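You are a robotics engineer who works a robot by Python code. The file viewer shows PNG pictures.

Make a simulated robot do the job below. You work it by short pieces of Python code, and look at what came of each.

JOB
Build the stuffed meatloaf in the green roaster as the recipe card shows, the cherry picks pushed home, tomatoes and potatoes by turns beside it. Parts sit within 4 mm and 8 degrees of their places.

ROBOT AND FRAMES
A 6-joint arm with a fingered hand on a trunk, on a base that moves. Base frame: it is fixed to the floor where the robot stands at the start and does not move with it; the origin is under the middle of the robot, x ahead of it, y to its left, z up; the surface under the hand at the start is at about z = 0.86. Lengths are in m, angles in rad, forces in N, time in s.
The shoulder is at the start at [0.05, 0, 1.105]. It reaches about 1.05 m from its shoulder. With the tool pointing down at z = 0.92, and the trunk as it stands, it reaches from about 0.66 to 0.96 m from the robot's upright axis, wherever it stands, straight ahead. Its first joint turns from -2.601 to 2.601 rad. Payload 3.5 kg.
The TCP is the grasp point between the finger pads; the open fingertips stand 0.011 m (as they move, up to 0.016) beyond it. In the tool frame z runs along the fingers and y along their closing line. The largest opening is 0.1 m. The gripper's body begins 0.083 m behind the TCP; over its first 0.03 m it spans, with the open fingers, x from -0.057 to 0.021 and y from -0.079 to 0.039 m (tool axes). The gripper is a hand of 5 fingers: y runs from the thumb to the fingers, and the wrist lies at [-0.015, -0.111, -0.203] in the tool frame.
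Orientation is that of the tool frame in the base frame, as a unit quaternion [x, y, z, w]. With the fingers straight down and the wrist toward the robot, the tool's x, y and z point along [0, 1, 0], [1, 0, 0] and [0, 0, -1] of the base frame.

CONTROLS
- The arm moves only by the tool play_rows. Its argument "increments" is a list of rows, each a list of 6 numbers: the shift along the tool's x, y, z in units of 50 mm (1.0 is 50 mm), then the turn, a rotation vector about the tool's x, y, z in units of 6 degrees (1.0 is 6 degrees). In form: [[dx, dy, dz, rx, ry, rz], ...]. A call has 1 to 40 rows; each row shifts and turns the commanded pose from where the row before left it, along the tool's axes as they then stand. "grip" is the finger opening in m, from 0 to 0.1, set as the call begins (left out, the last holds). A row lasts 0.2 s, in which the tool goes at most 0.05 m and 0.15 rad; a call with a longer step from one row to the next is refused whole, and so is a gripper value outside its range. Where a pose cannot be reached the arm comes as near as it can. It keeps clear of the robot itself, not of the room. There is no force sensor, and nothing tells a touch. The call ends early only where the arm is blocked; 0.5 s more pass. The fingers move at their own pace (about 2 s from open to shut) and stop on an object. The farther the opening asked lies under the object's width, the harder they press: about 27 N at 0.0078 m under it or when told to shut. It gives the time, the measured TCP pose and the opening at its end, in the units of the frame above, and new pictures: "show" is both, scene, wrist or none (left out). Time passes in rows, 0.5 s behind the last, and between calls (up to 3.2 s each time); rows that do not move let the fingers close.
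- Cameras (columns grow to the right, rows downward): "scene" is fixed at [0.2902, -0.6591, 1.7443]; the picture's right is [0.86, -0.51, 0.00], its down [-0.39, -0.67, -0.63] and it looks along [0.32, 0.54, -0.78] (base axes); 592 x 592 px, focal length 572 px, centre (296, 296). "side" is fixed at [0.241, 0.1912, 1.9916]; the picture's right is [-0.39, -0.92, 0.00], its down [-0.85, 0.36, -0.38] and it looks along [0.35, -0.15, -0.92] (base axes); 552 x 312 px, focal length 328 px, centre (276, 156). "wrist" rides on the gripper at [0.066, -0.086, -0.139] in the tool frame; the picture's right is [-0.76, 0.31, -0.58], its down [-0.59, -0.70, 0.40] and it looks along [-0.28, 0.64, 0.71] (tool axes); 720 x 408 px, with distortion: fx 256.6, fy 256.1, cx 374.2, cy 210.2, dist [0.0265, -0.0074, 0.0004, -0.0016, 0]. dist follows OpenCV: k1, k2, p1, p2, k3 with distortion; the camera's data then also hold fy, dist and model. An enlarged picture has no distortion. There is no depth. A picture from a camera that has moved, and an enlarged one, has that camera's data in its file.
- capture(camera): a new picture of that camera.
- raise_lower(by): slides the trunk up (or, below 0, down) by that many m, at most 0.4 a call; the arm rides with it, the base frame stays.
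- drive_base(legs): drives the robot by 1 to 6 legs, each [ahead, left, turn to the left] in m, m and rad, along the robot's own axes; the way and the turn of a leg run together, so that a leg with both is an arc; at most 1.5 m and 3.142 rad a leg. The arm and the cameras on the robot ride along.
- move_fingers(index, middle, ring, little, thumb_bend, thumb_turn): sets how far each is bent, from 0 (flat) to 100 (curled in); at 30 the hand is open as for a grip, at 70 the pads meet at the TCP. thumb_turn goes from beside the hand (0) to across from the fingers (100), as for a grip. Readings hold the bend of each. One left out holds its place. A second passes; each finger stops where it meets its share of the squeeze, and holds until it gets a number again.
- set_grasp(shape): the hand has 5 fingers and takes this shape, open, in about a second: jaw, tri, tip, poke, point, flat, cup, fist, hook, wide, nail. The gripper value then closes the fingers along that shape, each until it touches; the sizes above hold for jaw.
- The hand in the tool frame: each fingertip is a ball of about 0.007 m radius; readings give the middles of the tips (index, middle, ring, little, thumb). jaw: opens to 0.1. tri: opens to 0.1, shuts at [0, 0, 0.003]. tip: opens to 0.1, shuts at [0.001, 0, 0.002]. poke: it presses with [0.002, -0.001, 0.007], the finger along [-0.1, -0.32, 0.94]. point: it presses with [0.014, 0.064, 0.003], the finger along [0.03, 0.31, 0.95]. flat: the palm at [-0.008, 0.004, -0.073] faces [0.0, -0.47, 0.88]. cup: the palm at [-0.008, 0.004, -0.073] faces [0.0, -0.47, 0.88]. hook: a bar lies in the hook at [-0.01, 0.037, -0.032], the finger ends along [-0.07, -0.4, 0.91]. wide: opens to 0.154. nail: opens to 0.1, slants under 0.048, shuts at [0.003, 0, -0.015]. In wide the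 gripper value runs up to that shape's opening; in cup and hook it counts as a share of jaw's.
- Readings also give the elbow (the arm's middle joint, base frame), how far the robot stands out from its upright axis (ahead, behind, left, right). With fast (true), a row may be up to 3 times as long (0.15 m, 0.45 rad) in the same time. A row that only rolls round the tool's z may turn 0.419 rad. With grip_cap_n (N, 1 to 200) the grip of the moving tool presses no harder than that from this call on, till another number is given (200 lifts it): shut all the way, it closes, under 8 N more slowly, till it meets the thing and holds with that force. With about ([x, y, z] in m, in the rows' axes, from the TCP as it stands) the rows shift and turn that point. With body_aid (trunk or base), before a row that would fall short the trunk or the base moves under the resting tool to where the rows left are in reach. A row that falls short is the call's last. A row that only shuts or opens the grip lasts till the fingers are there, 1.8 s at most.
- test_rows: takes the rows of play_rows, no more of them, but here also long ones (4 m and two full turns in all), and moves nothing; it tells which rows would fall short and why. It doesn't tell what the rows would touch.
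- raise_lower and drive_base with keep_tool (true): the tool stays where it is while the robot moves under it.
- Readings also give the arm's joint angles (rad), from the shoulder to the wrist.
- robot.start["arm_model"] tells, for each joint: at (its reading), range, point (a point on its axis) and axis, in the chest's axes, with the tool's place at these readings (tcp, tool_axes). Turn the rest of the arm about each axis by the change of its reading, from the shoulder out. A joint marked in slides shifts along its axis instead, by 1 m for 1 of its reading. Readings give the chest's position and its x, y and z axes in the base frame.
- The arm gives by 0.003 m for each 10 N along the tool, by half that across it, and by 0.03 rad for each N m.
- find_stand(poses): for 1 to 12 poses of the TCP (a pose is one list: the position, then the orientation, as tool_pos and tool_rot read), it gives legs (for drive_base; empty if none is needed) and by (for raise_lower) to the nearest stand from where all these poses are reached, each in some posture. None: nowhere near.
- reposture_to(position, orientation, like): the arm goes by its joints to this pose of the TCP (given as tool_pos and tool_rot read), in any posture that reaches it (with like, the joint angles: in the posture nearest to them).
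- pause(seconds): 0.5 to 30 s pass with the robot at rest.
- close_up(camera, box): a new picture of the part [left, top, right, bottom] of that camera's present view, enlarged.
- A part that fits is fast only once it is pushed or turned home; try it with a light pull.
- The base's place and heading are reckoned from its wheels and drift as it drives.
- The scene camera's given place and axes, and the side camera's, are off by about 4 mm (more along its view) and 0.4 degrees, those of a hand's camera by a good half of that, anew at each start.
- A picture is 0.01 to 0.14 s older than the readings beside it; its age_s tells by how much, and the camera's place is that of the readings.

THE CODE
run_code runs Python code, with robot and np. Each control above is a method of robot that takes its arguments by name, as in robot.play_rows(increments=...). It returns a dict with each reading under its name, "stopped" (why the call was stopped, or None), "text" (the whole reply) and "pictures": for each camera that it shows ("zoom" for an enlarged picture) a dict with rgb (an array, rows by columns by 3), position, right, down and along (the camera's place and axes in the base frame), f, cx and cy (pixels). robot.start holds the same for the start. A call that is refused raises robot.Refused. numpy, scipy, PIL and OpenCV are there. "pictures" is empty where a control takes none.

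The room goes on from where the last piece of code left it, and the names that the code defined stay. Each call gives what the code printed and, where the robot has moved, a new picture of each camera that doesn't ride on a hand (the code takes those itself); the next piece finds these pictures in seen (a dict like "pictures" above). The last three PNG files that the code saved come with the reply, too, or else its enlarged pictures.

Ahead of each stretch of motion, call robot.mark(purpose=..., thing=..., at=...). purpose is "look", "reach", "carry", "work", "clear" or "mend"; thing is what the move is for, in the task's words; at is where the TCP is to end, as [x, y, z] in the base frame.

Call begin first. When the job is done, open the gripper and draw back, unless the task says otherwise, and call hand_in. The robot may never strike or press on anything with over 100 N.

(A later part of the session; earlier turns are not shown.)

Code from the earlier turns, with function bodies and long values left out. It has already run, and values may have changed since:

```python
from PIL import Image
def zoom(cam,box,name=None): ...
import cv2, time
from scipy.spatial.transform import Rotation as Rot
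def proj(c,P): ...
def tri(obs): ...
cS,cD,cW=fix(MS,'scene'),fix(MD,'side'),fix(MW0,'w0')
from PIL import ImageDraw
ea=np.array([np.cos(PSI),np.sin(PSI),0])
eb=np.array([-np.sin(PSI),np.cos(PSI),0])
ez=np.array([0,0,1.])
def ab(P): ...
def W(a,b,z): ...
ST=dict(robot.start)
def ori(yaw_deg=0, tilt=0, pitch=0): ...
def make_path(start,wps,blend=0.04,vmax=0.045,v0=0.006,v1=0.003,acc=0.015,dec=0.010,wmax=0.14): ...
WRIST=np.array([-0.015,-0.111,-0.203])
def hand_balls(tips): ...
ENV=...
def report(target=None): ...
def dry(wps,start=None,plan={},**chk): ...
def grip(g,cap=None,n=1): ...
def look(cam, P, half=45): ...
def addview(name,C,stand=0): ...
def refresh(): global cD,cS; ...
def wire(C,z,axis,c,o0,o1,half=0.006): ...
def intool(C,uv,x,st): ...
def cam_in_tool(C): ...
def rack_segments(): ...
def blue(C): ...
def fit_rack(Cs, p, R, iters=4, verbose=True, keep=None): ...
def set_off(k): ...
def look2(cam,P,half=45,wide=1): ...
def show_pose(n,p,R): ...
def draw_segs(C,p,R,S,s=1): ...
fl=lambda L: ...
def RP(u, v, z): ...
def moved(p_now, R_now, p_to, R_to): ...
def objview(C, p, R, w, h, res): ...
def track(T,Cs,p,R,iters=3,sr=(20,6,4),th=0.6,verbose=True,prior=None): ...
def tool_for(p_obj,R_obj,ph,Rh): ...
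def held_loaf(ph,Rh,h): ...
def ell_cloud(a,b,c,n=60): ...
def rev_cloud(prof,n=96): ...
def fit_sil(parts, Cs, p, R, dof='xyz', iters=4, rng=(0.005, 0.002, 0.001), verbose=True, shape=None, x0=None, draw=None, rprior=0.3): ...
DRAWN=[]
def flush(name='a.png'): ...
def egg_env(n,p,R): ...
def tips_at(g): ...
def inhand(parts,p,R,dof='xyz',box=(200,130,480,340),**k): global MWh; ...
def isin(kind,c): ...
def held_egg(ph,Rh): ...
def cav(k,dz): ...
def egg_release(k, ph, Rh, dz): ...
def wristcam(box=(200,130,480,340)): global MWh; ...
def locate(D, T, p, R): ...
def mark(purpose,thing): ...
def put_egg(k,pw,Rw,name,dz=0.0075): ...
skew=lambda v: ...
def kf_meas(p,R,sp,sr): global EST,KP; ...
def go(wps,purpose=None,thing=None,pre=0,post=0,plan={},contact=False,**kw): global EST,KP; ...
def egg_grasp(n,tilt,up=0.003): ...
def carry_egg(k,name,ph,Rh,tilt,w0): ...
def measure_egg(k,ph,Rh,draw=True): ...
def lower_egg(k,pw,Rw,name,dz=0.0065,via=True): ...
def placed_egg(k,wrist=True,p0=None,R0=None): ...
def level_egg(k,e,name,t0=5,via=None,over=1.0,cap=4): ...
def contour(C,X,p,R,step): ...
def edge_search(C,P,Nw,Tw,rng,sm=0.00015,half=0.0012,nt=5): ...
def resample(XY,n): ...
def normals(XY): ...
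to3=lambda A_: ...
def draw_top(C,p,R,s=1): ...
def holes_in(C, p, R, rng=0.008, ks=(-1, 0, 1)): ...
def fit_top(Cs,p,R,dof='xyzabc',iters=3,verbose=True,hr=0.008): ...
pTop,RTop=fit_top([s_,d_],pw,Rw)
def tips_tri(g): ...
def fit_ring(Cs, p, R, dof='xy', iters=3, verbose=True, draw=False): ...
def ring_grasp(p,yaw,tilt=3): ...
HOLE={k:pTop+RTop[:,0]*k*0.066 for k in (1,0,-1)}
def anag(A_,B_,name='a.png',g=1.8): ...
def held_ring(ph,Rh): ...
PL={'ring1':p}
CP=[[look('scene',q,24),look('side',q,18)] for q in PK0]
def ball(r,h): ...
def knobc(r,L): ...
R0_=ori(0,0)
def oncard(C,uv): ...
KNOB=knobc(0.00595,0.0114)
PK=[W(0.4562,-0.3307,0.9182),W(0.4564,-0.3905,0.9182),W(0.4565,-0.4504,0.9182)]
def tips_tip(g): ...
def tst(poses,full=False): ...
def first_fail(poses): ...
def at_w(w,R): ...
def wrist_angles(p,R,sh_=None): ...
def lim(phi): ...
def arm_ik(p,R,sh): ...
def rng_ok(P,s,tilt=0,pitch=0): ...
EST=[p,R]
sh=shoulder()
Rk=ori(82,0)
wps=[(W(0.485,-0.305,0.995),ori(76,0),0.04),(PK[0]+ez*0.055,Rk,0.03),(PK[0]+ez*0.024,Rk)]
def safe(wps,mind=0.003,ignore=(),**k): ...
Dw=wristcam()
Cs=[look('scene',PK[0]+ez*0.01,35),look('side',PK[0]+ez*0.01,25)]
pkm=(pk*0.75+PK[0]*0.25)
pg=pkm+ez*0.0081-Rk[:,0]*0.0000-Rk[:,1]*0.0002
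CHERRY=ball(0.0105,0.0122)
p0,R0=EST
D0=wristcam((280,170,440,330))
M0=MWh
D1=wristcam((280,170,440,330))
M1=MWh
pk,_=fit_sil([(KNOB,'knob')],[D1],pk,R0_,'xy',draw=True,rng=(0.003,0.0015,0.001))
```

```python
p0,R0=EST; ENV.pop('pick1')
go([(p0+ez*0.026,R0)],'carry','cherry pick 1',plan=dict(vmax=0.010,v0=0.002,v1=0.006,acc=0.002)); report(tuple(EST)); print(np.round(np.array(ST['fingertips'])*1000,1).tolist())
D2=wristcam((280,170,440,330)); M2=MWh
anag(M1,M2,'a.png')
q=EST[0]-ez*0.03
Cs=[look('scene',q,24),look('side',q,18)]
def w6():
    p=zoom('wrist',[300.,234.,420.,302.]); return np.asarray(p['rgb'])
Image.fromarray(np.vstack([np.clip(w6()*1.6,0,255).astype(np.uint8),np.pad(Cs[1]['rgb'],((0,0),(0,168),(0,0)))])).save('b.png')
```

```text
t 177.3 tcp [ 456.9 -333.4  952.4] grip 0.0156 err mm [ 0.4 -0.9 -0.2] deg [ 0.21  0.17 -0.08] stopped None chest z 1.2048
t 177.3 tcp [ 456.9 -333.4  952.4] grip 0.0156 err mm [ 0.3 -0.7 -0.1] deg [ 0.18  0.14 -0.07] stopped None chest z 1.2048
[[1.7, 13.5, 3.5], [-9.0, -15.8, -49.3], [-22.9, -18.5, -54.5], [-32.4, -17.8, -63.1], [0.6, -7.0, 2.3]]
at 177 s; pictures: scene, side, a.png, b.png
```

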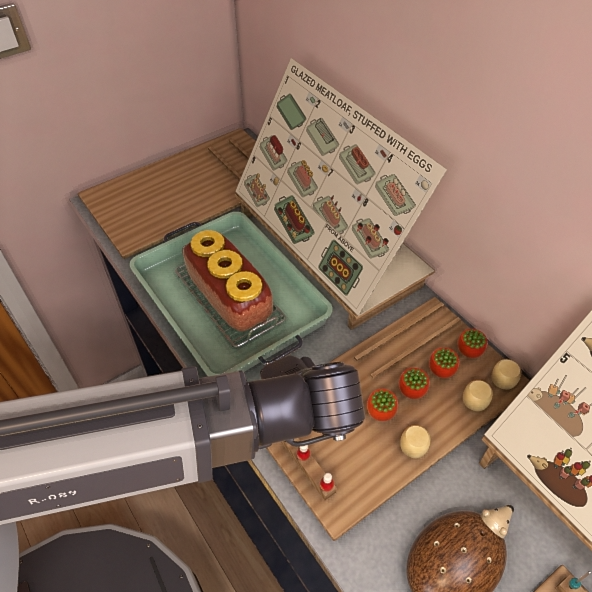

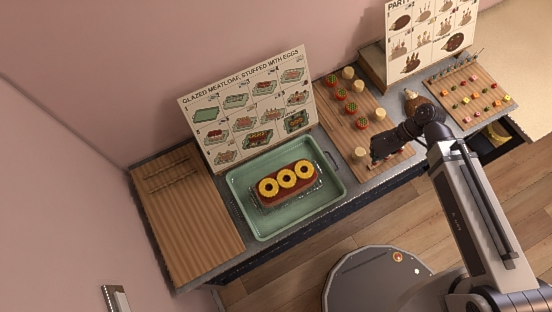

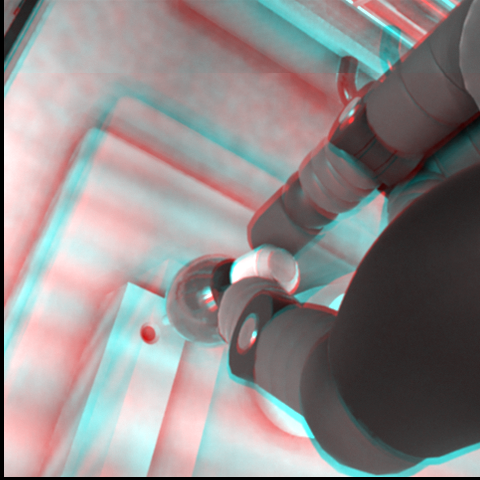

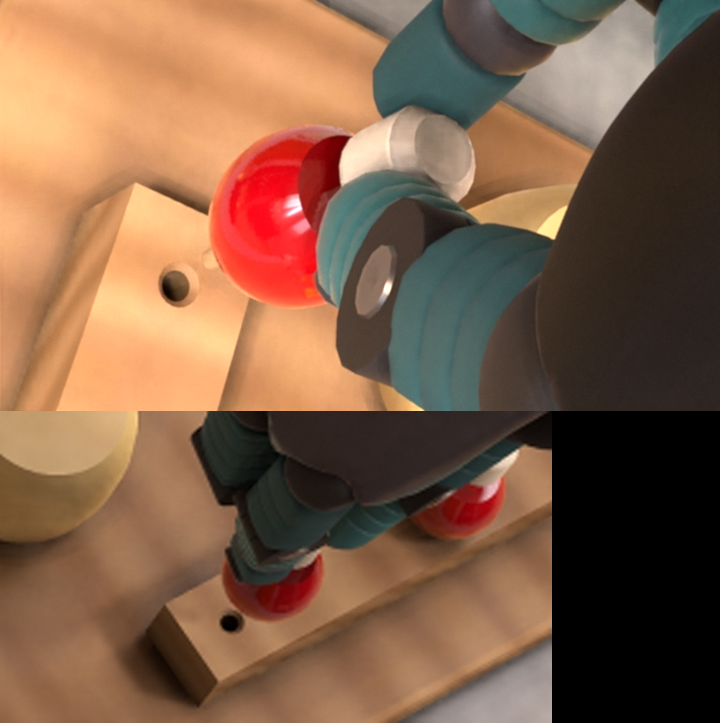

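```python
_isin2=isin
def isin(kind,c):
    r,g,b=c[...,0]+1,c[...,1]+1,c[...,2]+1
    if kind=='cherry': return (g/r<0.42)&(r>45)
    return _isin2(kind,c)
def wzoom(P,half=45):
    # a 6x (or less) picture of the hand camera round a world point, in the world frame of EST
    C0=cam_in_tool(dict(f=256.6,cx=374.2,cy=210.2)); u,v=proj(C0,EST[1].T@(P-EST[0]))[0]
    hw=max(60,half); hh=hw*408/720; u=np.clip(u,hw,720-hw); v=np.clip(v,hh,408-hh)
    z=zoom('wrist',[float(u-hw),float(v-hh),float(u+hw),float(v+hh)]); C=cam_in_tool(dict(f=z['f'],cx=z['cx'],cy=z['cy'],rgb=np.asarray(z['rgb'])))
    C['position']=EST[0]+EST[1]@C['position']
    for a_ in ('right','down','along'): C[a_]=EST[1]@C[a_]
    return C
# cherry shape from the two picks that still stand (pictures taken before)
for i in (0,1,2):
    qc=PK[i]-ez*0.016
    pc,_=fit_sil([(ball(0.0105,0.0122),'cherry')],CP[i],qc,R0_,'z',x0=[1,1,1],draw=(i==1),rng=(0.0012,0.0008,0.0006)); print('cherry',(ab(pc)*1000).round(1))
Cw=wzoom(EST[0]-ez*0.022)
pk0=EST[0]+EST[1]@np.array([0.0006,0.002,0.0084])
pk,_=fit_sil([(KNOB,'knob')],[Cw],pk0,R0_,'xy',draw=False,rng=(0.002,0.001,0.0007)); print('knob in tool',(EST[1].T@(pk-EST[0])*1000).round(1))
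pc,_=fit_sil([(CHERRY,'cherry')],[Cw,Cs[1]],pk-ez*0.016,R0_,'xyz',draw=True,rng=(0.002,0.001,0.0007)); print('cherry in tool',(EST[1].T@(pc-EST[0])*1000).round(1),(ab(pc)*1000).round(1))
flush('a.png')
I=Image.fromarray(np.clip(Cw['rgb']*1.5,0,255).astype(np.uint8)).resize((1440,820),Image.BICUBIC); d=ImageDraw.Draw(I)
for L in (0.034,0.036,0.038,0.040,0.042,0.044):
    x,y=proj(Cw,pk-ez*L)[0]*2; d.ellipse([x-2,y-2,x+2,y+2],fill=(0,0,255))
x,y=proj(Cw,W(0.4562,-0.3307,0.8897))[0]*2; d.ellipse([x-2,y-2,x+2,y+2],fill=(0,255,0))
I.save('b.png')
```

```text
n [41, 31] med 0.13 [1.029 1.023 1.16 ] cherry [ 456.2 -330.7  900.8]
n [41, 31] med 0.06 [1.037 1.028 1.08 ] cherry [ 456.4 -390.5  900.3]
n [40, 24] med 0.10 [1.04  1.025 1.089] cherry [ 456.5 -450.4  900.4]
n [18] med 0.03  knob in tool [0.9 1.8 8.4]
n [35, 25] med 0.16  cherry in tool [ 0.8  1.5 27.5] [ 455.9 -331.   925. ]
at 177 s; pictures: a.png, b.png
```

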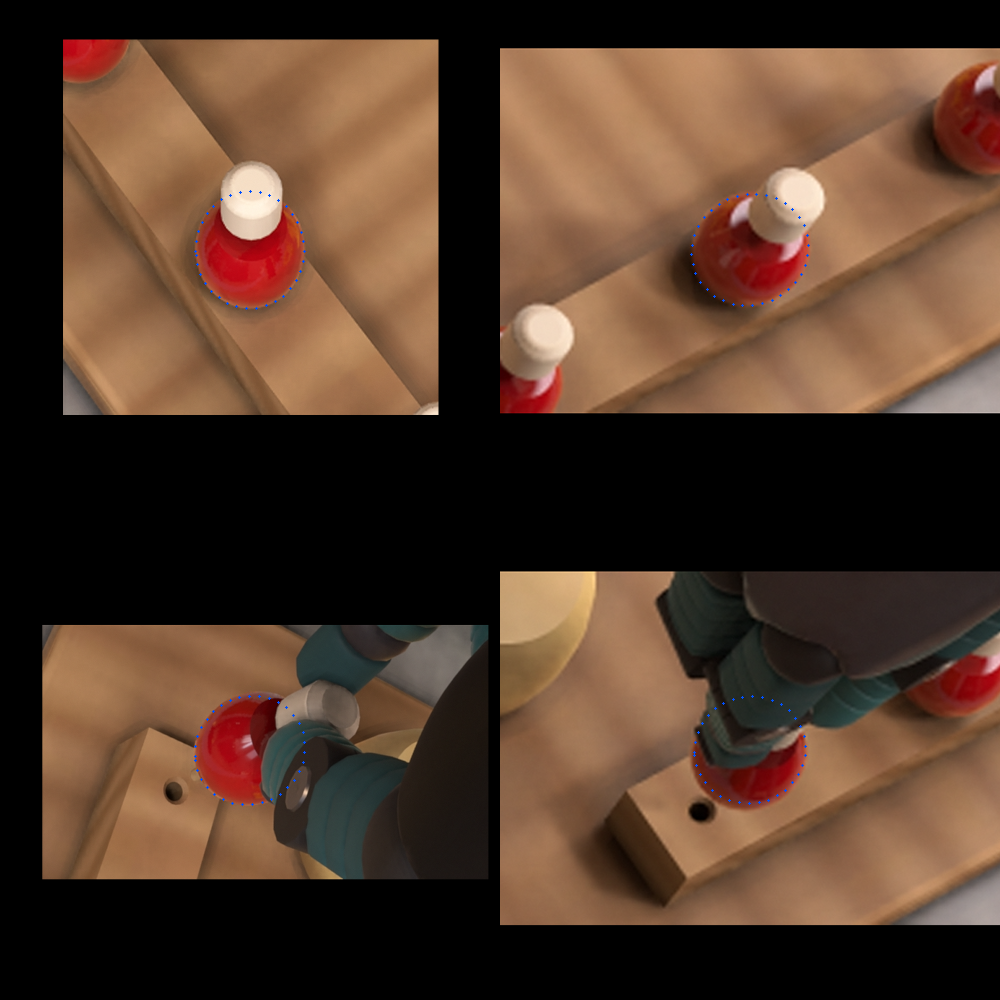

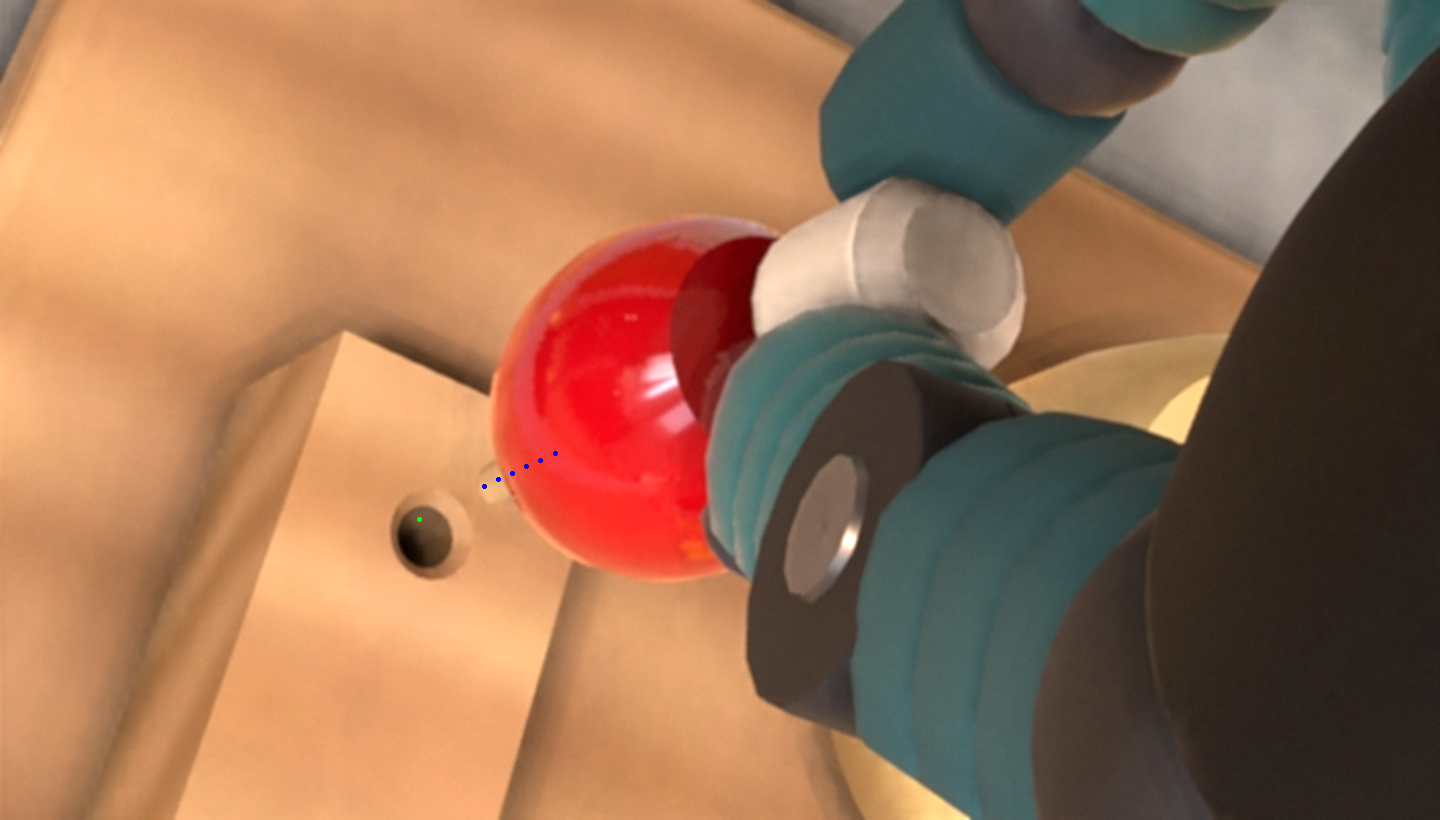

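```python
CHERRY=rev_cloud([(0.0108*np.cos(t),0.0133*np.sin(t)) for t in np.linspace(-0.95,0.95,31)],64)
for i in (0,1,2):
    pc,_=fit_sil([(CHERRY,'cherry')],CP[i],PK[i]-ez*0.0178,R0_,'xyz',rng=(0.0012,0.0008,0.0006)); print('cherry',(ab(pc-PK[i])*1000).round(1))
pc,_=fit_sil([(CHERRY,'cherry')],[Cw,Cs[1]],pk-ez*0.0178,R0_,'xyz',rng=(0.002,0.001,0.0007)); print('cherry in tool',(EST[1].T@(pc-EST[0])*1000).round(1),(ab(pc)*1000).round(1))
pc,_=fit_sil([(CHERRY,'cherry')],[Cw],pk-ez*0.0178,R0_,'xy',rng=(0.002,0.001,0.0007)); print('cherry in tool',(EST[1].T@(pc-EST[0])*1000).round(1),(ab(pc)*1000).round(1))
def seen_from(C,P,p,R,tips=None):
    Bs,nm=hand_balls(ST['fingertips'] if tips is None else tips); w=p+R@WRIST; u=(sh-w)/np.linalg.norm(sh-w)
    Q=np.vstack([p+Bs[:,:3]@R.T,w+np.outer(np.linspace(0.03,0.42,14),u)]); r=np.r_[Bs[:,3],0.045,0.048,0.05,[0.062]*11]; nm=nm+['arm']*14
    d=C['position']-P; d/=np.linalg.norm(d); dist=np.linalg.norm(np.cross(Q-P,d),axis=1)-r; dist[(Q-P)@d<0]=1; j=dist.argmin(); return '%s %.0f'%(nm[j],dist[j]*1000)
for k in (1,0,-1):
    for yaw in (-15,0,20,35,50,65,80):
        R=ori(yaw,0); p=HOLE[k]+ez*0.064
        print(k,yaw,np.round(arm_ik(p,R,sh),3),'scene',seen_from(cS,p-ez*0.026,p,R),'|',seen_from(cS,p-ez*0.051,p,R),' side',seen_from(cD,p-ez*0.026,p,R),'|',seen_from(cD,p-ez*0.064,p,R))
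```

```text
n [41, 26] med 0.08  cherry [ -0.    0.1 -17.7]
n [42, 30] med 0.06  cherry [ -0.1   0.  -17.9]
n [41, 24] med 0.07  cherry [  0.  -0. -18.]
n [31, 27] med 0.21  cherry in tool [ 0.5  1.9 27.2] [ 456.2 -330.7  925.3]
n [31] med 0.09  cherry in tool [ 0.9  1.5 26.2] [ 455.8 -331.   926.3]
1 -15 [0.555 1.211] scene thumb 10 | thumb 27  side wrist -14 | wrist -16
1 0 [0.538 1.077] scene thumb 9 | thumb 25  side thumb -6 | thumb -1
1 20 [0.529 0.971] scene thumb 7 | thumb 24  side thumb -4 | thumb 5
1 35 [0.533 0.97 ] scene thumb 5 | thumb 23  side thumb -2 | thumb 6
1 50 [0.545 1.036] scene thumb 4 | thumb 22  side thumb -0 | thumb 8
1 65 [0.565 1.307] scene thumb 4 | thumb 21  side thumb 1 | thumb 10
1 80 [0.59  1.732] scene arm -3 | arm 6  side thumb 2 | index 11
0 -15 [0.519 1.163] scene thumb 9 | thumb 25  side thumb -6 | wrist -4
0 0 [0.505 1.041] scene thumb 8 | thumb 24  side thumb -5 | thumb 4
0 20 [0.501 0.964] scene thumb 6 | thumb 22  side thumb -2 | thumb 8
0 35 [0.508 0.989] scene thumb 5 | thumb 21  side thumb -1 | thumb 9
0 50 [0.523 1.077] scene thumb 4 | thumb 20  side thumb 1 | thumb 11
0 65 [0.545 1.504] scene thumb 3 | thumb 20  side thumb 2 | thumb 13
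0 80 [0.572 1.833] scene arm -4 | arm 3  side thumb 3 | index 10
-1 -15 [0.49  1.113] scene thumb 8 | thumb 23  side thumb -5 | camera 1
-1 0 [0.48  1.008] scene thumb 7 | thumb 22  side thumb -3 | thumb 8
-1 20 [0.48  0.967] scene thumb 5 | thumb 20  side thumb -1 | thumb 10
-1 35 [0.49 1.02] scene thumb 4 | thumb 19  side thumb 1 | thumb 12
-1 50 [0.509 1.2  ] scene thumb 3 | thumb 18  side thumb 2 | thumb 14
-1 65 [0.533 1.677] scene thumb 2 | arm 15  side thumb 4 | index 13
-1 80 [0.561 1.919] scene arm -6 | arm 0  side index 4 | index 10
at 177 s; pictures: none, as the robot has not moved
```

```python
def pick_balls(ph): return np.array([[ph[0],ph[1],ph[2]+0.018,0.011],[ph[0],ph[1],ph[2]+0.034,0.002],[ph[0],ph[1],ph[2]+0.0415,0.002]])
ph=np.array([0.0009,0.0015,0.0084])
Rp=ori(55,0); pt=HOLE[1]+ez*(0.0425+0.014)-Rp@ph; p0,R0=EST; qt=ab(pt)
wps=[(W(0.468,-0.315,1.0),ori(80,0),0.04),(W(0.535,-0.17,1.042),ori(58,0),0.1),(W(qt[0],qt[1]-0.008,1.042),Rp,0.03),(pt,Rp)]
pl=dict(v0=0.006,vmax=0.04)
safe(wps,0.003,plan=pl,extra=pick_balls(ph),show=6)
go(wps,'carry','cherry pick 1',plan=pl); report(tuple(EST)); print(np.round(np.array(ST['fingertips'])*1000,1).tolist())
def views(P):
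    return [wzoom(P),look('scene',P,24),look('side',P,18)]
def show3(Cs,pts,name='b.png'):
    T=[]
    for C,g,s in zip(Cs,(1.5,1.1,1.1),(1.6,1.0,1.0)):
        im=np.clip(C['rgb']*g,0,255).astype(np.uint8); I=Image.fromarray(im).resize((int(im.shape[1]*s),int(im.shape[0]*s)),Image.BICUBIC); d=ImageDraw.Draw(I)
        for P,col in pts:
            x,y=proj(C,P)[0]*s; d.ellipse([x-1.5,y-1.5,x+1.5,y+1.5],fill=col)
        T.append(np.array(I))
    low=np.hstack([T[1],np.pad(T[2],((0,T[1].shape[0]-T[2].shape[0]),(0,0),(0,0)))]); w=max(low.shape[1],T[0].shape[1])
    Image.fromarray(np.vstack([np.pad(t,((0,0),(0,w-t.shape[1]),(0,0))) for t in (T[0],low)])).save(name)
def pick_pose(Cs):
    pk0=EST[0]+EST[1]@ph
    pk,_=fit_sil([(KNOB,'knob')],[Cs[0]],pk0,R0_,'xy',rng=(0.002,0.001,0.0007),verbose=False)
    pc,_=fit_sil([(CHERRY,'cherry')],[Cs[0]],pk-ez*0.0179,R0_,'xy',rng=(0.003,0.001,0.0007),verbose=False)
    ps,_=fit_sil([(CHERRY,'cherry')],Cs[1:],pc,R0_,'xyz',rng=(0.003,0.0012,0.0007))
    print('in tool: knob',(EST[1].T@(pk-EST[0])*1000).round(1),'cherry',(EST[1].T@(pc-EST[0])*1000).round(1),'| cherry by wrist',(ab(pc)*1000).round(1),'stereo',(ab(ps)*1000).round(1))
    return pk,pc,ps
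Cs=views(EST[0]-ez*0.04); pk,pc,ps=pick_pose(Cs); print('hole',(ab(HOLE[1])*1000).round(1))
show3(Cs,[(HOLE[1],(0,255,0)),(ps-ez*0.0246,(0,100,255)),(ps,(0,100,255))])
```

```text
rows 14 reach 0.503..0.551 j5 1.98 | ring1-held 3.0@14; holder-held 11.6@0; top-held 13.0@14; ring3-held 22.4@8; ring2-held 23.0@11; boardR-held 27.8@0
t 181.1 tcp [ 537.6   39.4 1021.4] grip 0.0160 err mm [-1.7  0.8  0.7] deg [ 0.18 -0.19  0.29] stopped None chest z 1.2037
t 181.1 tcp [ 537.6   39.4 1021.4] grip 0.0160 err mm [-0.6  0.5  0.2] deg [ 0.13 -0.14  0.15] stopped None chest z 1.2037
[[1.7, 13.5, 3.5], [-9.0, -15.8, -49.3], [-22.9, -18.5, -54.5], [-32.4, -17.8, -63.1], [2.2, -6.6, 1.9]]
n [36, 13] med 0.14  in tool: knob [1.8 1.5 8.4] cherry [-0.1  3.  26.3] | cherry by wrist [539.9  41.3 994.9] stereo [537.3  40.6 996.4]
hole [539.4  40.3 955.8]
at 181 s; pictures: scene, side, b.png
```

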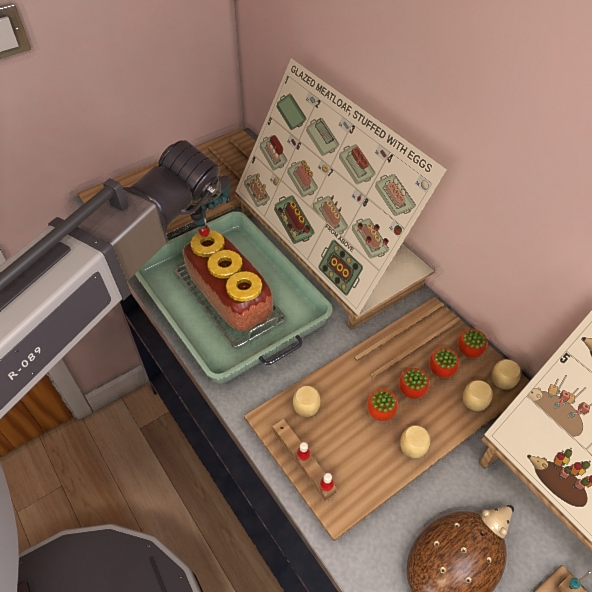

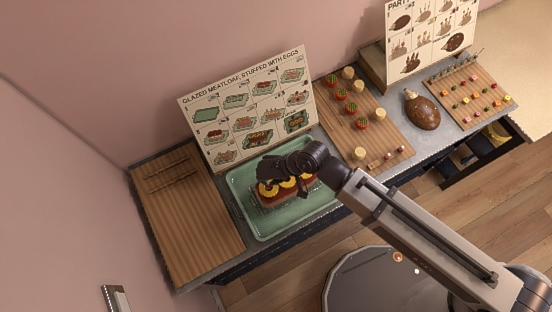

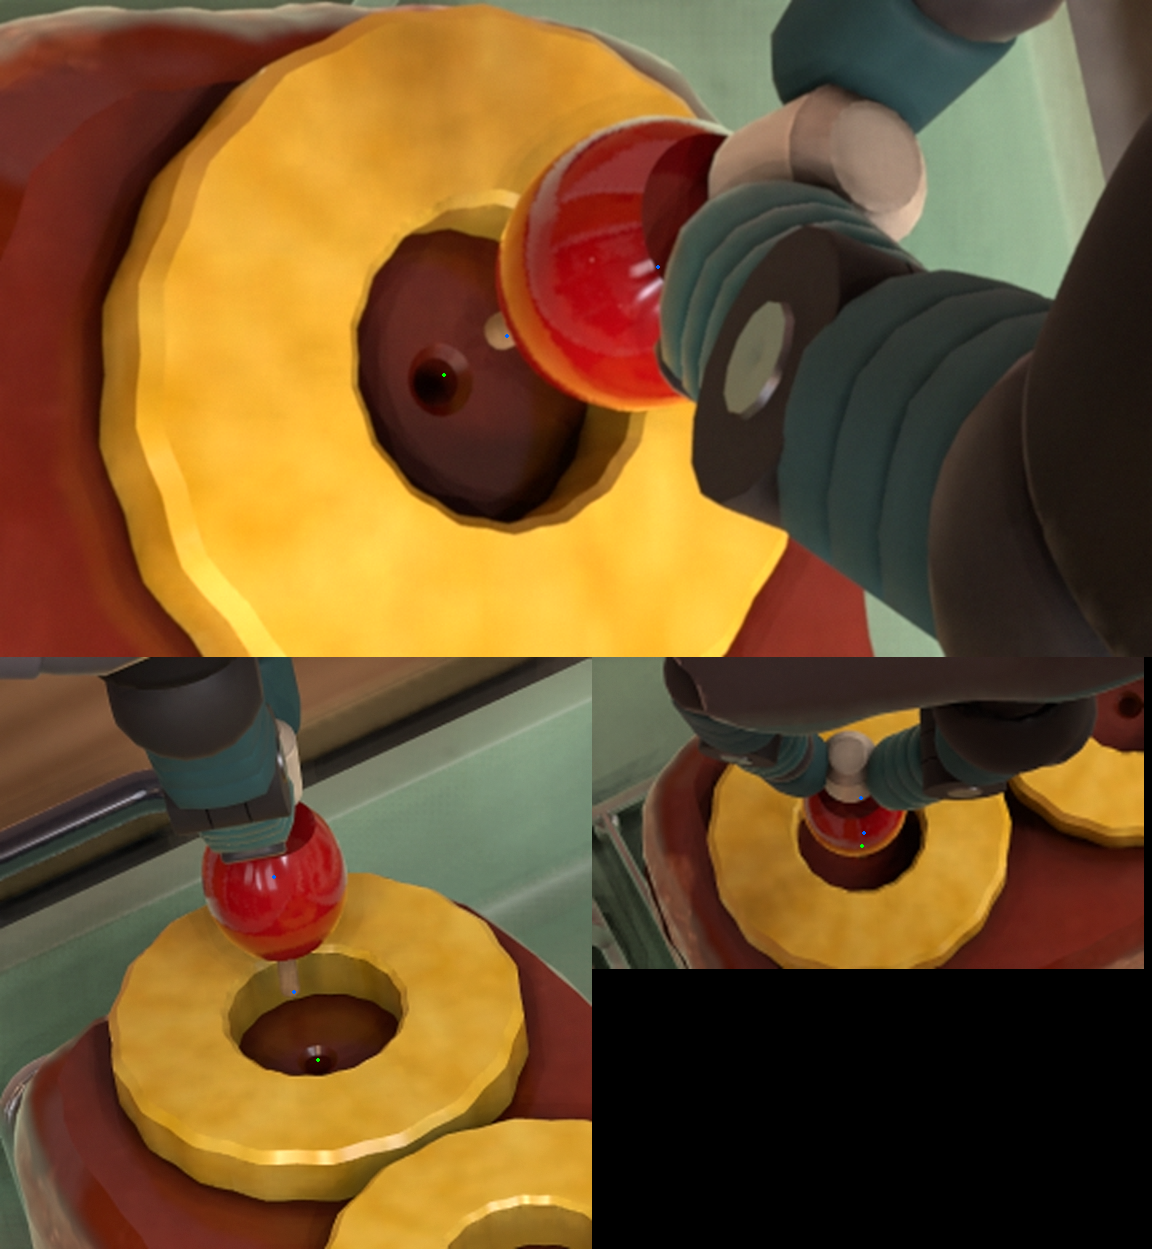

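```python
def shiftC(C,d):
    D=dict(C); D['position']=C['position']+d; return D
def wrist_fix(k):
    # how far the hand camera's reckoned place is off, from the three rings as measured by the fixed cameras
    Dw=wristcam((60,60,480,400)); out=[]
    for n in ('ring1','ring2','ring3'):
        u,v=proj(Dw,PL[n])[0]
        if 0<u<Dw['rgb'].shape[1] and 0<v<Dw['rgb'].shape[0]:
            p,_=fit_ring([Dw],PL[n],RTop,'xyz'); out.append(p-PL[n]); print(n,(ab(p-PL[n])*1000).round(2))
    return Dw,out
for n in ('ring1','ring2','ring3'):
    p1,_=fit_ring([look('scene',PL[n],30),look('side',PL[n],20)],PL[n],RTop,'xy'); print(n,(ab(p1)*1000).round(1),(ab(PL[n])*1000).round(1))
Dw,out=wrist_fix(1)
def crop(C,P,half=0.008,n=480,g=1.5):
    ppm=C['f']/((P-C['position'])@C['along']); c=proj(C,P)[0]; hw=half*ppm; s=n/(2*hw); o=c-hw
    M=np.array([[s,0,(0.5-o[0])*s-0.5],[0,s,(0.5-o[1])*s-0.5]]); im=cv2.warpAffine(np.asarray(C['rgb']),M,(n,n),flags=cv2.INTER_CUBIC)
    D=dict(C); D['f']=C['f']*s; D['cx']=(C['cx']-o[0])*s; D['cy']=(C['cy']-o[1])*s; D['rgb']=np.clip(im.astype(float)*g,0,255).astype(np.uint8); return D
Pm=HOLE[1]+ez*0.008
K=[crop(Cs[0],Pm,0.011,600,2.2),crop(Cs[1],Pm,0.011,600,1.7)]
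K2=[crop(Cs[0],pk+ez*0.006,0.011,400,1.5),crop(Cs[1],pk+ez*0.006,0.011,400,1.2),crop(Cs[2],pk+ez*0.006,0.011,400,1.2)]
Image.fromarray(np.vstack([np.hstack([k['rgb'] for k in K]),np.hstack([k['rgb'] for k in K2])])).save('a.png')
```

```text
n [62, 55] med 0.15 ring1 [540.   40.2 965.8] [540.   40.1 965.8]
n [82, 29] med 0.13 ring2 [539.3 -25.6 965.6] [539.4 -25.5 965.6]
n [82, 7] med 0.12 ring3 [539.6 -91.8 965.2] [539.5 -91.8 965.2]
n [69] med 0.15 ring1 [-0.17 -0.71 -0.62]
n [70] med 0.12 ring2 [-0.25 -0.36 -0.6 ]
at 181 s; pictures: a.png
```

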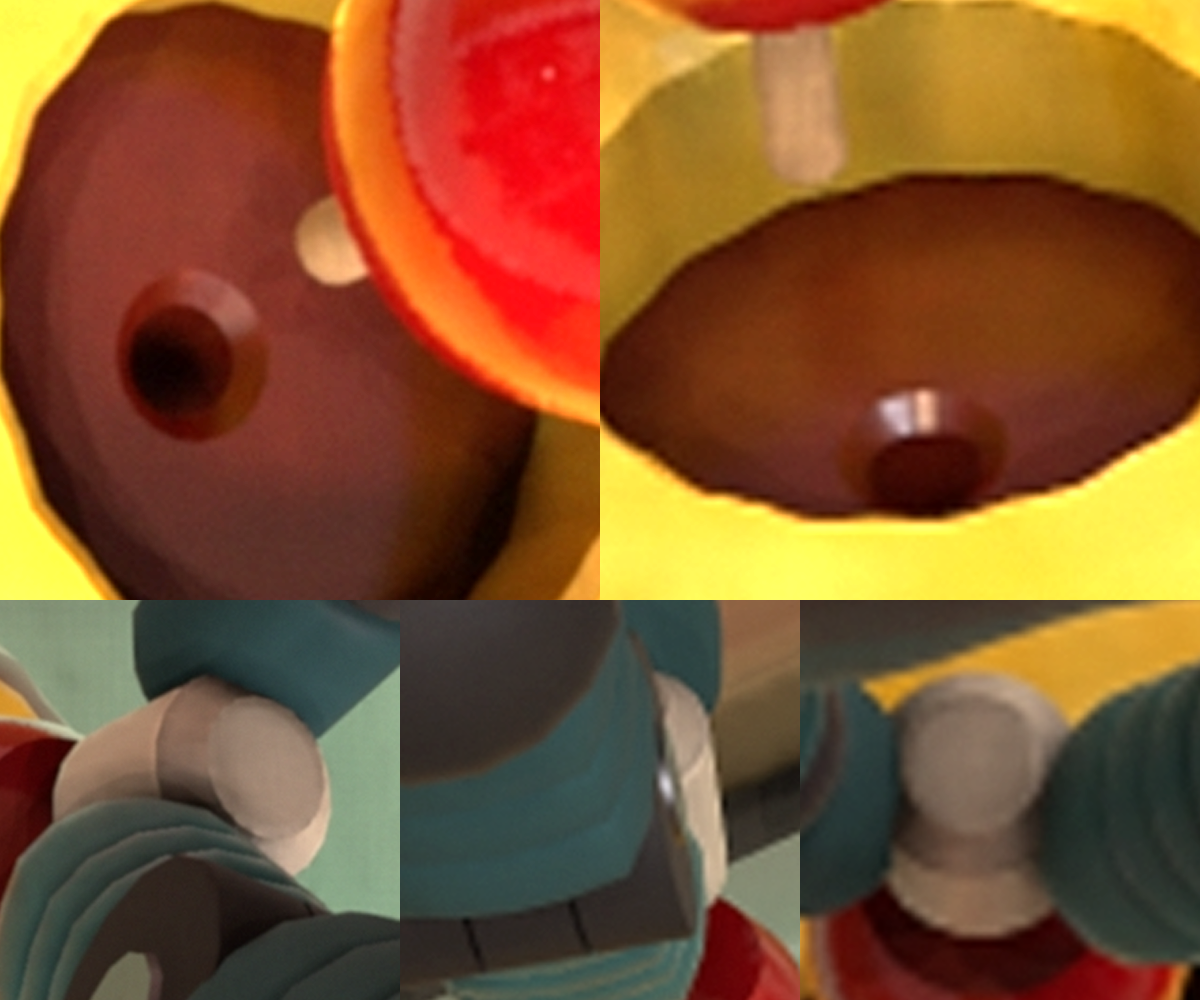

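```python
dC=-np.mean(out,0)
Kw=shiftC(K[0],dC)
Ph,e1=tri([(Kw,np.array([193,355.])),(K[1],np.array([323,450.]))]); Pp,e2=tri([(Kw,np.array([335,243.])),(K[1],np.array([207,153.]))])
Pk,e3=tri([(shiftC(K2[0],dC),np.array([268,167.])),(K2[2],np.array([170,165.]))])
print('hole',(ab(Ph)*1000).round(2),e1,'pin',(ab(Pp)*1000).round(2),e2,'knob top',(ab(Pk)*1000).round(2),e3)
print('axis',(ab(Pk-Pp)*1000).round(2),'tcp',(ab(EST[0]+dC)*1000).round(2),'pin in tool',(EST[1].T@(Pp-EST[0]-dC)*1000).round(1),'top in tool',(EST[1].T@(Pk-EST[0]-dC)*1000).round(1))
```

```text
hole [539.47  40.57 955.77] [4.293885102401099e-05, 4.2938851024005526e-05] pin [537.28  41.52 971.66] [5.210877395207143e-05, 5.210877395188892e-05] knob top [ 538.56   42.26 1024.66] [0.0002361375702438902, 0.00023613757024385293]
axis [ 1.27  0.74 53.  ] tcp [ 538.34   39.42 1021.77] pin in tool [ 2.1  1.1 50.1] top in tool [ 1.4  2.5 -2.9]
at 181 s; pictures: none, as the robot has not moved
```

```python
def upright(ax):
    ax=ax/np.linalg.norm(ax); r=np.cross(ax,ez); return Rot.from_rotvec(r/np.linalg.norm(r)*np.arcsin(np.linalg.norm(r))).as_matrix()
dR=upright(Pk-Pp); tgt=Ph+ez*0.0035
pin_t=EST[1].T@(Pp-EST[0]-dC); top_t=EST[1].T@(Pk-EST[0]-dC)
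pt=tgt+dR@(EST[0]+dC-Pp)-dC; Rt=dR@EST[1]
go([(pt+ez*0.005,Rt,0.003),(pt,Rt)],'carry','cherry pick 1',plan=dict(vmax=0.006,v0=0.003,v1=0.001,dec=0.002)); report(tuple(EST)); print(np.round(np.array(ST['fingertips'])*1000,1).tolist())
def pinviews(k,z=0.002):
    Cs=views(HOLE[k]+ez*0.02); Pm=HOLE[k]+ez*z; top=EST[0]+EST[1]@top_t+dC
    K=[crop(Cs[0],Pm,0.011,600,2.2),crop(Cs[1],Pm,0.011,600,1.7)]
    K2=[crop(Cs[0],top,0.011,400,1.5),crop(Cs[1],top-ez*0.02,0.022,400,1.2),crop(Cs[2],top,0.011,400,1.2)]
    Image.fromarray(np.vstack([np.hstack([k['rgb'] for k in K]),np.hstack([k['rgb'] for k in K2])])).save('a.png'); return Cs,K,K2
Cs,K,K2=pinviews(1)
```

```text
t 182.2 tcp [ 540.1   35.9 1009.7] grip 0.0160 err mm [ 1.  -1.3  1. ] deg [ 0.05 -0.13  0.04] stopped None chest z 1.2037
t 182.2 tcp [ 540.1   35.9 1009.7] grip 0.0160 err mm [ 0.6 -0.9  0.6] deg [ 0.01 -0.11  0.08] stopped None chest z 1.2037
[[1.7, 13.5, 3.5], [-9.0, -15.8, -49.3], [-22.9, -18.5, -54.5], [-32.4, -17.8, -63.1], [2.2, -6.6, 1.9]]
at 182 s; pictures: scene, side, a.png
```

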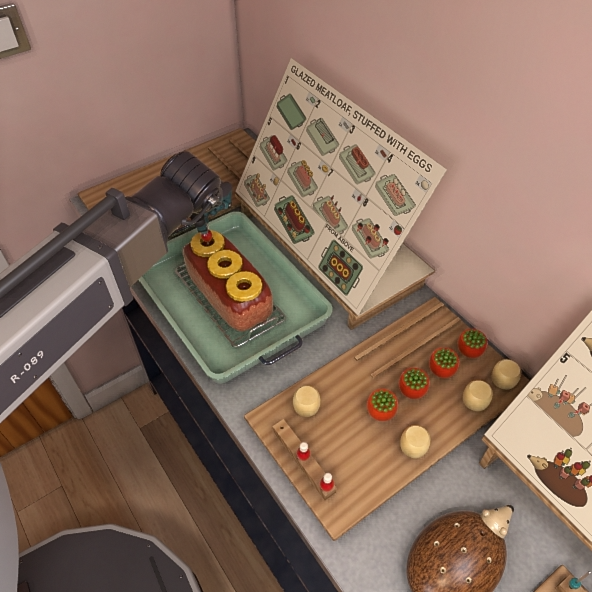

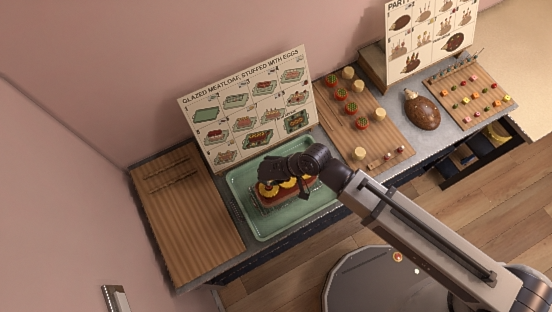

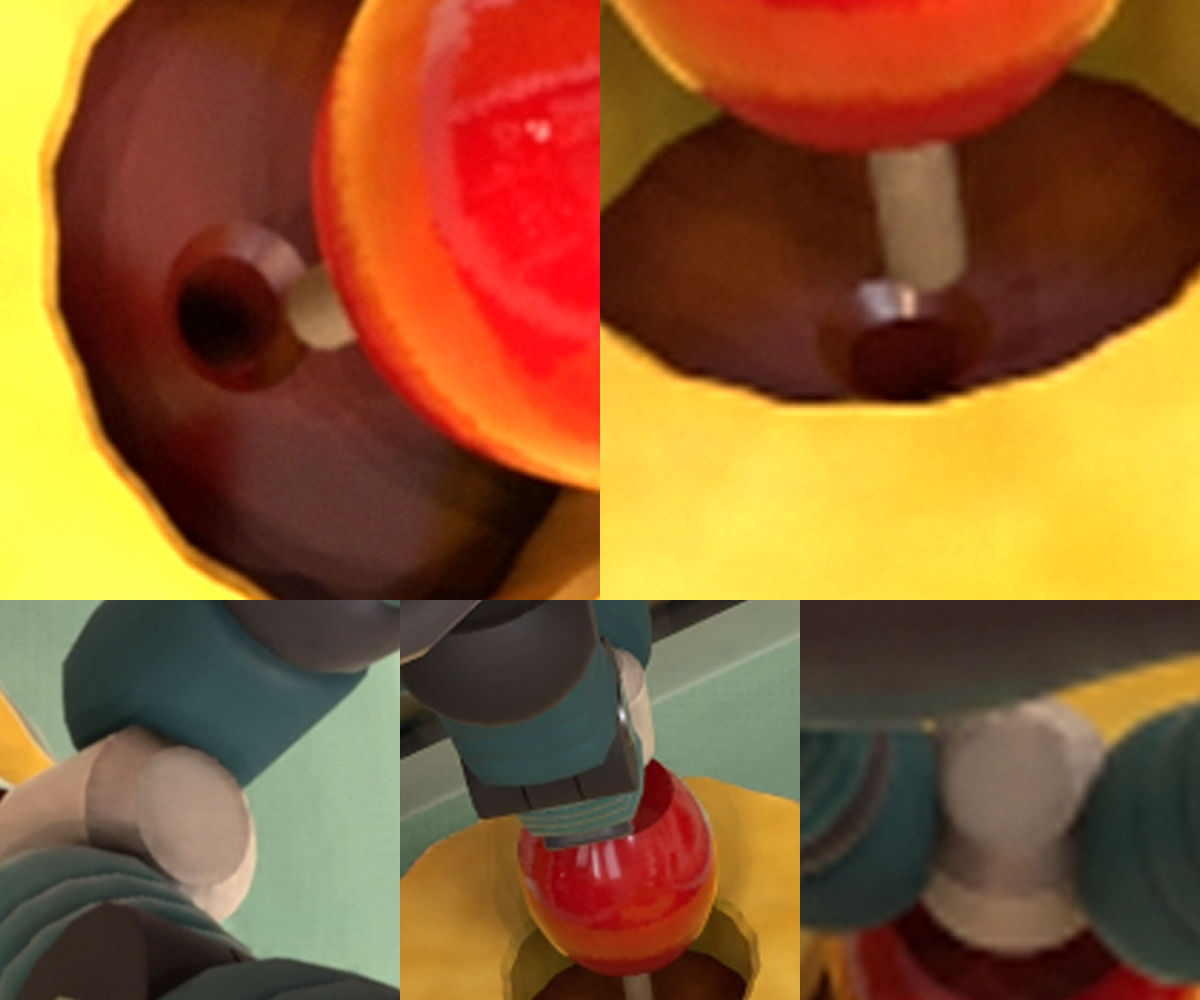

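```python
def pin_offset(K,hw,hs,pw,ps):
    Kw=shiftC(K[0],dC)
    Ph,e1=tri([(Kw,np.array(hw,float)),(K[1],np.array(hs,float)-[600,0])]); Pp,e2=tri([(Kw,np.array(pw,float)),(K[1],np.array(ps,float)-[600,0])])
    print('hole',(ab(Ph)*1000).round(2),'pin',(ab(Pp)*1000).round(2),'pin - hole',(ab(Pp-Ph)*1000).round(2),np.round(np.array([e1[0],e2[0]])*1000,2)); return Ph,Pp
Ph,Pp=pin_offset(K,(240,306),(903,339),(326,307),(927,260))
```

```text
hole [539.68  41.66 954.25] pin [540.65  40.51 958.76] pin - hole [ 0.96 -1.15  4.51] [0.2  0.19]
at 182 s; pictures: none, as the robot has not moved
```

```python
p0,R0=EST; d=Ph-Pp; d[2]=0; d*=0.8
go([(p0+d-ez*0.002,R0,0.001),(p0+d-ez*0.0085,R0)],'work','cherry pick 1',plan=dict(vmax=0.0025,v0=0.002,v1=0.0015,dec=0.002),contact=True); report(tuple(EST)); print(np.round(np.array(ST['fingertips'])*1000,1).tolist())
Cprev=Cs[0]; Cs,K,K2=pinviews(1); anag(Cprev,Cs[0],'b.png',1.5)
```

```text
t 183.3 tcp [ 539.2   38.5 1002.4] grip 0.0160 err mm [0.5 0.7 1.8] deg [ 0.01 -0.11  0.08] stopped None chest z 1.2037
t 183.3 tcp [ 539.2   38.5 1002.4] grip 0.0160 err mm [0.5 0.7 1.8] deg [ 0.01 -0.11  0.08] stopped None chest z 1.2037
[[1.7, 13.5, 3.5], [-9.0, -15.8, -49.3], [-22.9, -18.5, -54.5], [-32.4, -17.8, -63.1], [2.2, -6.6, 1.9]]
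at 183 s; pictures: scene, side, a.png, b.png
```

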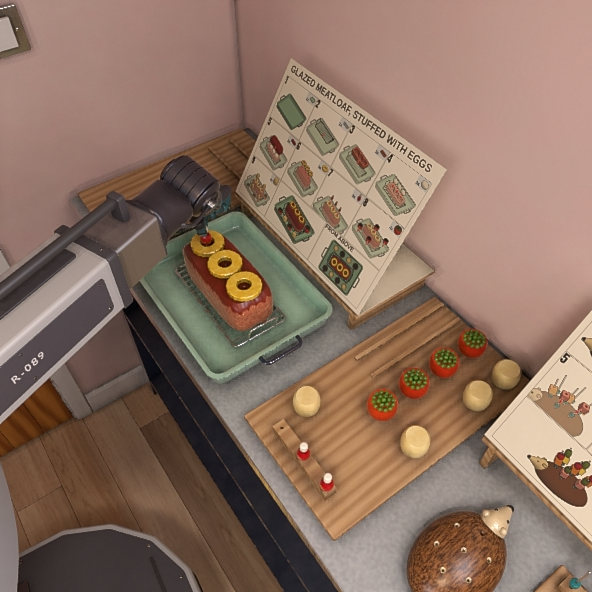

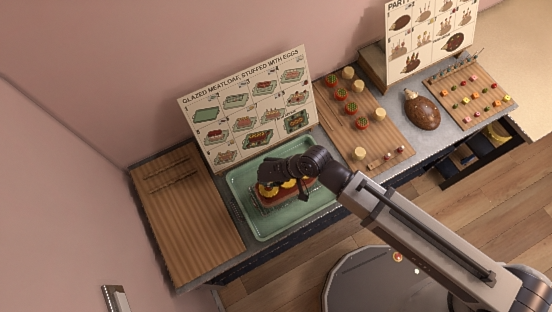

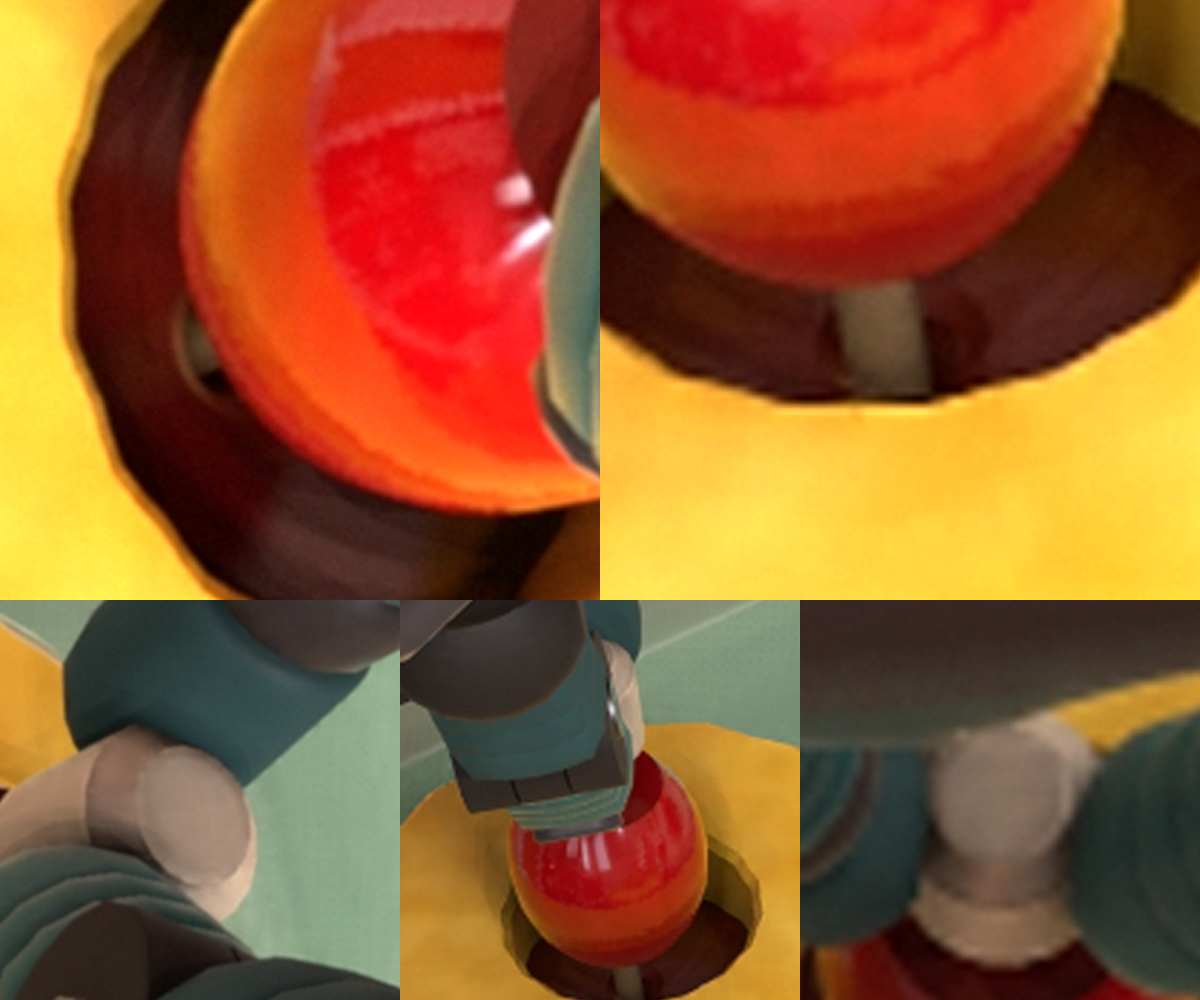

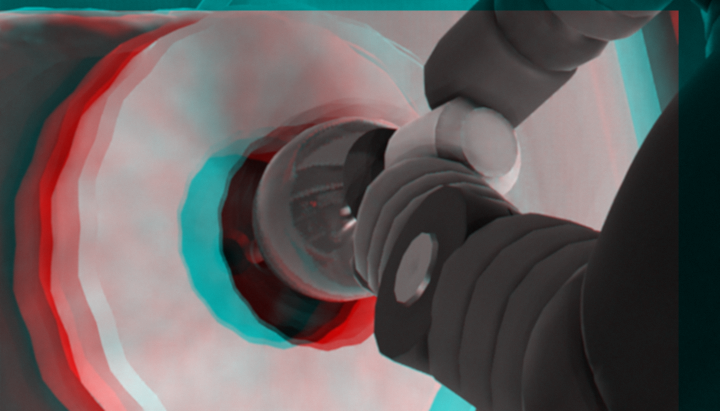

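```python
p0,R0=EST; zseat=p0[2]-0.0097
d=ea*0.0003-eb*0.0002
go([(p0+d-ez*0.0127,R0)],'work','cherry pick 1',plan=dict(vmax=0.003,v0=0.002,v1=0.0012,dec=0.001),contact=True); print(np.round(np.array(ST['fingertips'])*1000,1).tolist())
Cprev=Cs[0]
def pickviews(k):
    Cs=views(HOLE[k]+ez*0.025); c=HOLE[k]+ez*0.02
    K=[crop(Cs[0],c,0.024,500,1.5),crop(Cs[1],c,0.024,500,1.2),crop(Cs[2],c,0.024,500,1.2)]; T=[]
    for C in K:
        I=Image.fromarray(C['rgb']); dr=ImageDraw.Draw(I); ppm=C['f']/((c-C['position'])@C['along'])
        for X,z in ((KNOB,0.0285),(CHERRY,0.0106)):
            for q in contour(C,X,HOLE[k]+ez*z,R0_,0.0015*ppm)[1]: dr.ellipse([q[0]-1,q[1]-1,q[0]+1,q[1]+1],fill=(0,120,255))
        T.append(np.array(I))
    return Cs,K,np.hstack(T)
Cs,K,T1=pickviews(1); Image.fromarray(T1).save('a.png'); anag(Cprev,Cs[0],'b.png',1.5); Kpush=K
```

```text
t 184.5 tcp [537.8  37.  992.2] grip 0.0166 err mm [-1.1 -0.6  4.3] deg [ 0.08 -0.26 -0.06] stopped None chest z 1.2039
[[1.7, 13.5, 3.5], [-9.0, -15.8, -49.3], [-22.9, -18.5, -54.5], [-32.4, -17.8, -63.1], [2.2, -6.6, 1.9]]
at 185 s; pictures: scene, side, a.png, b.png
```

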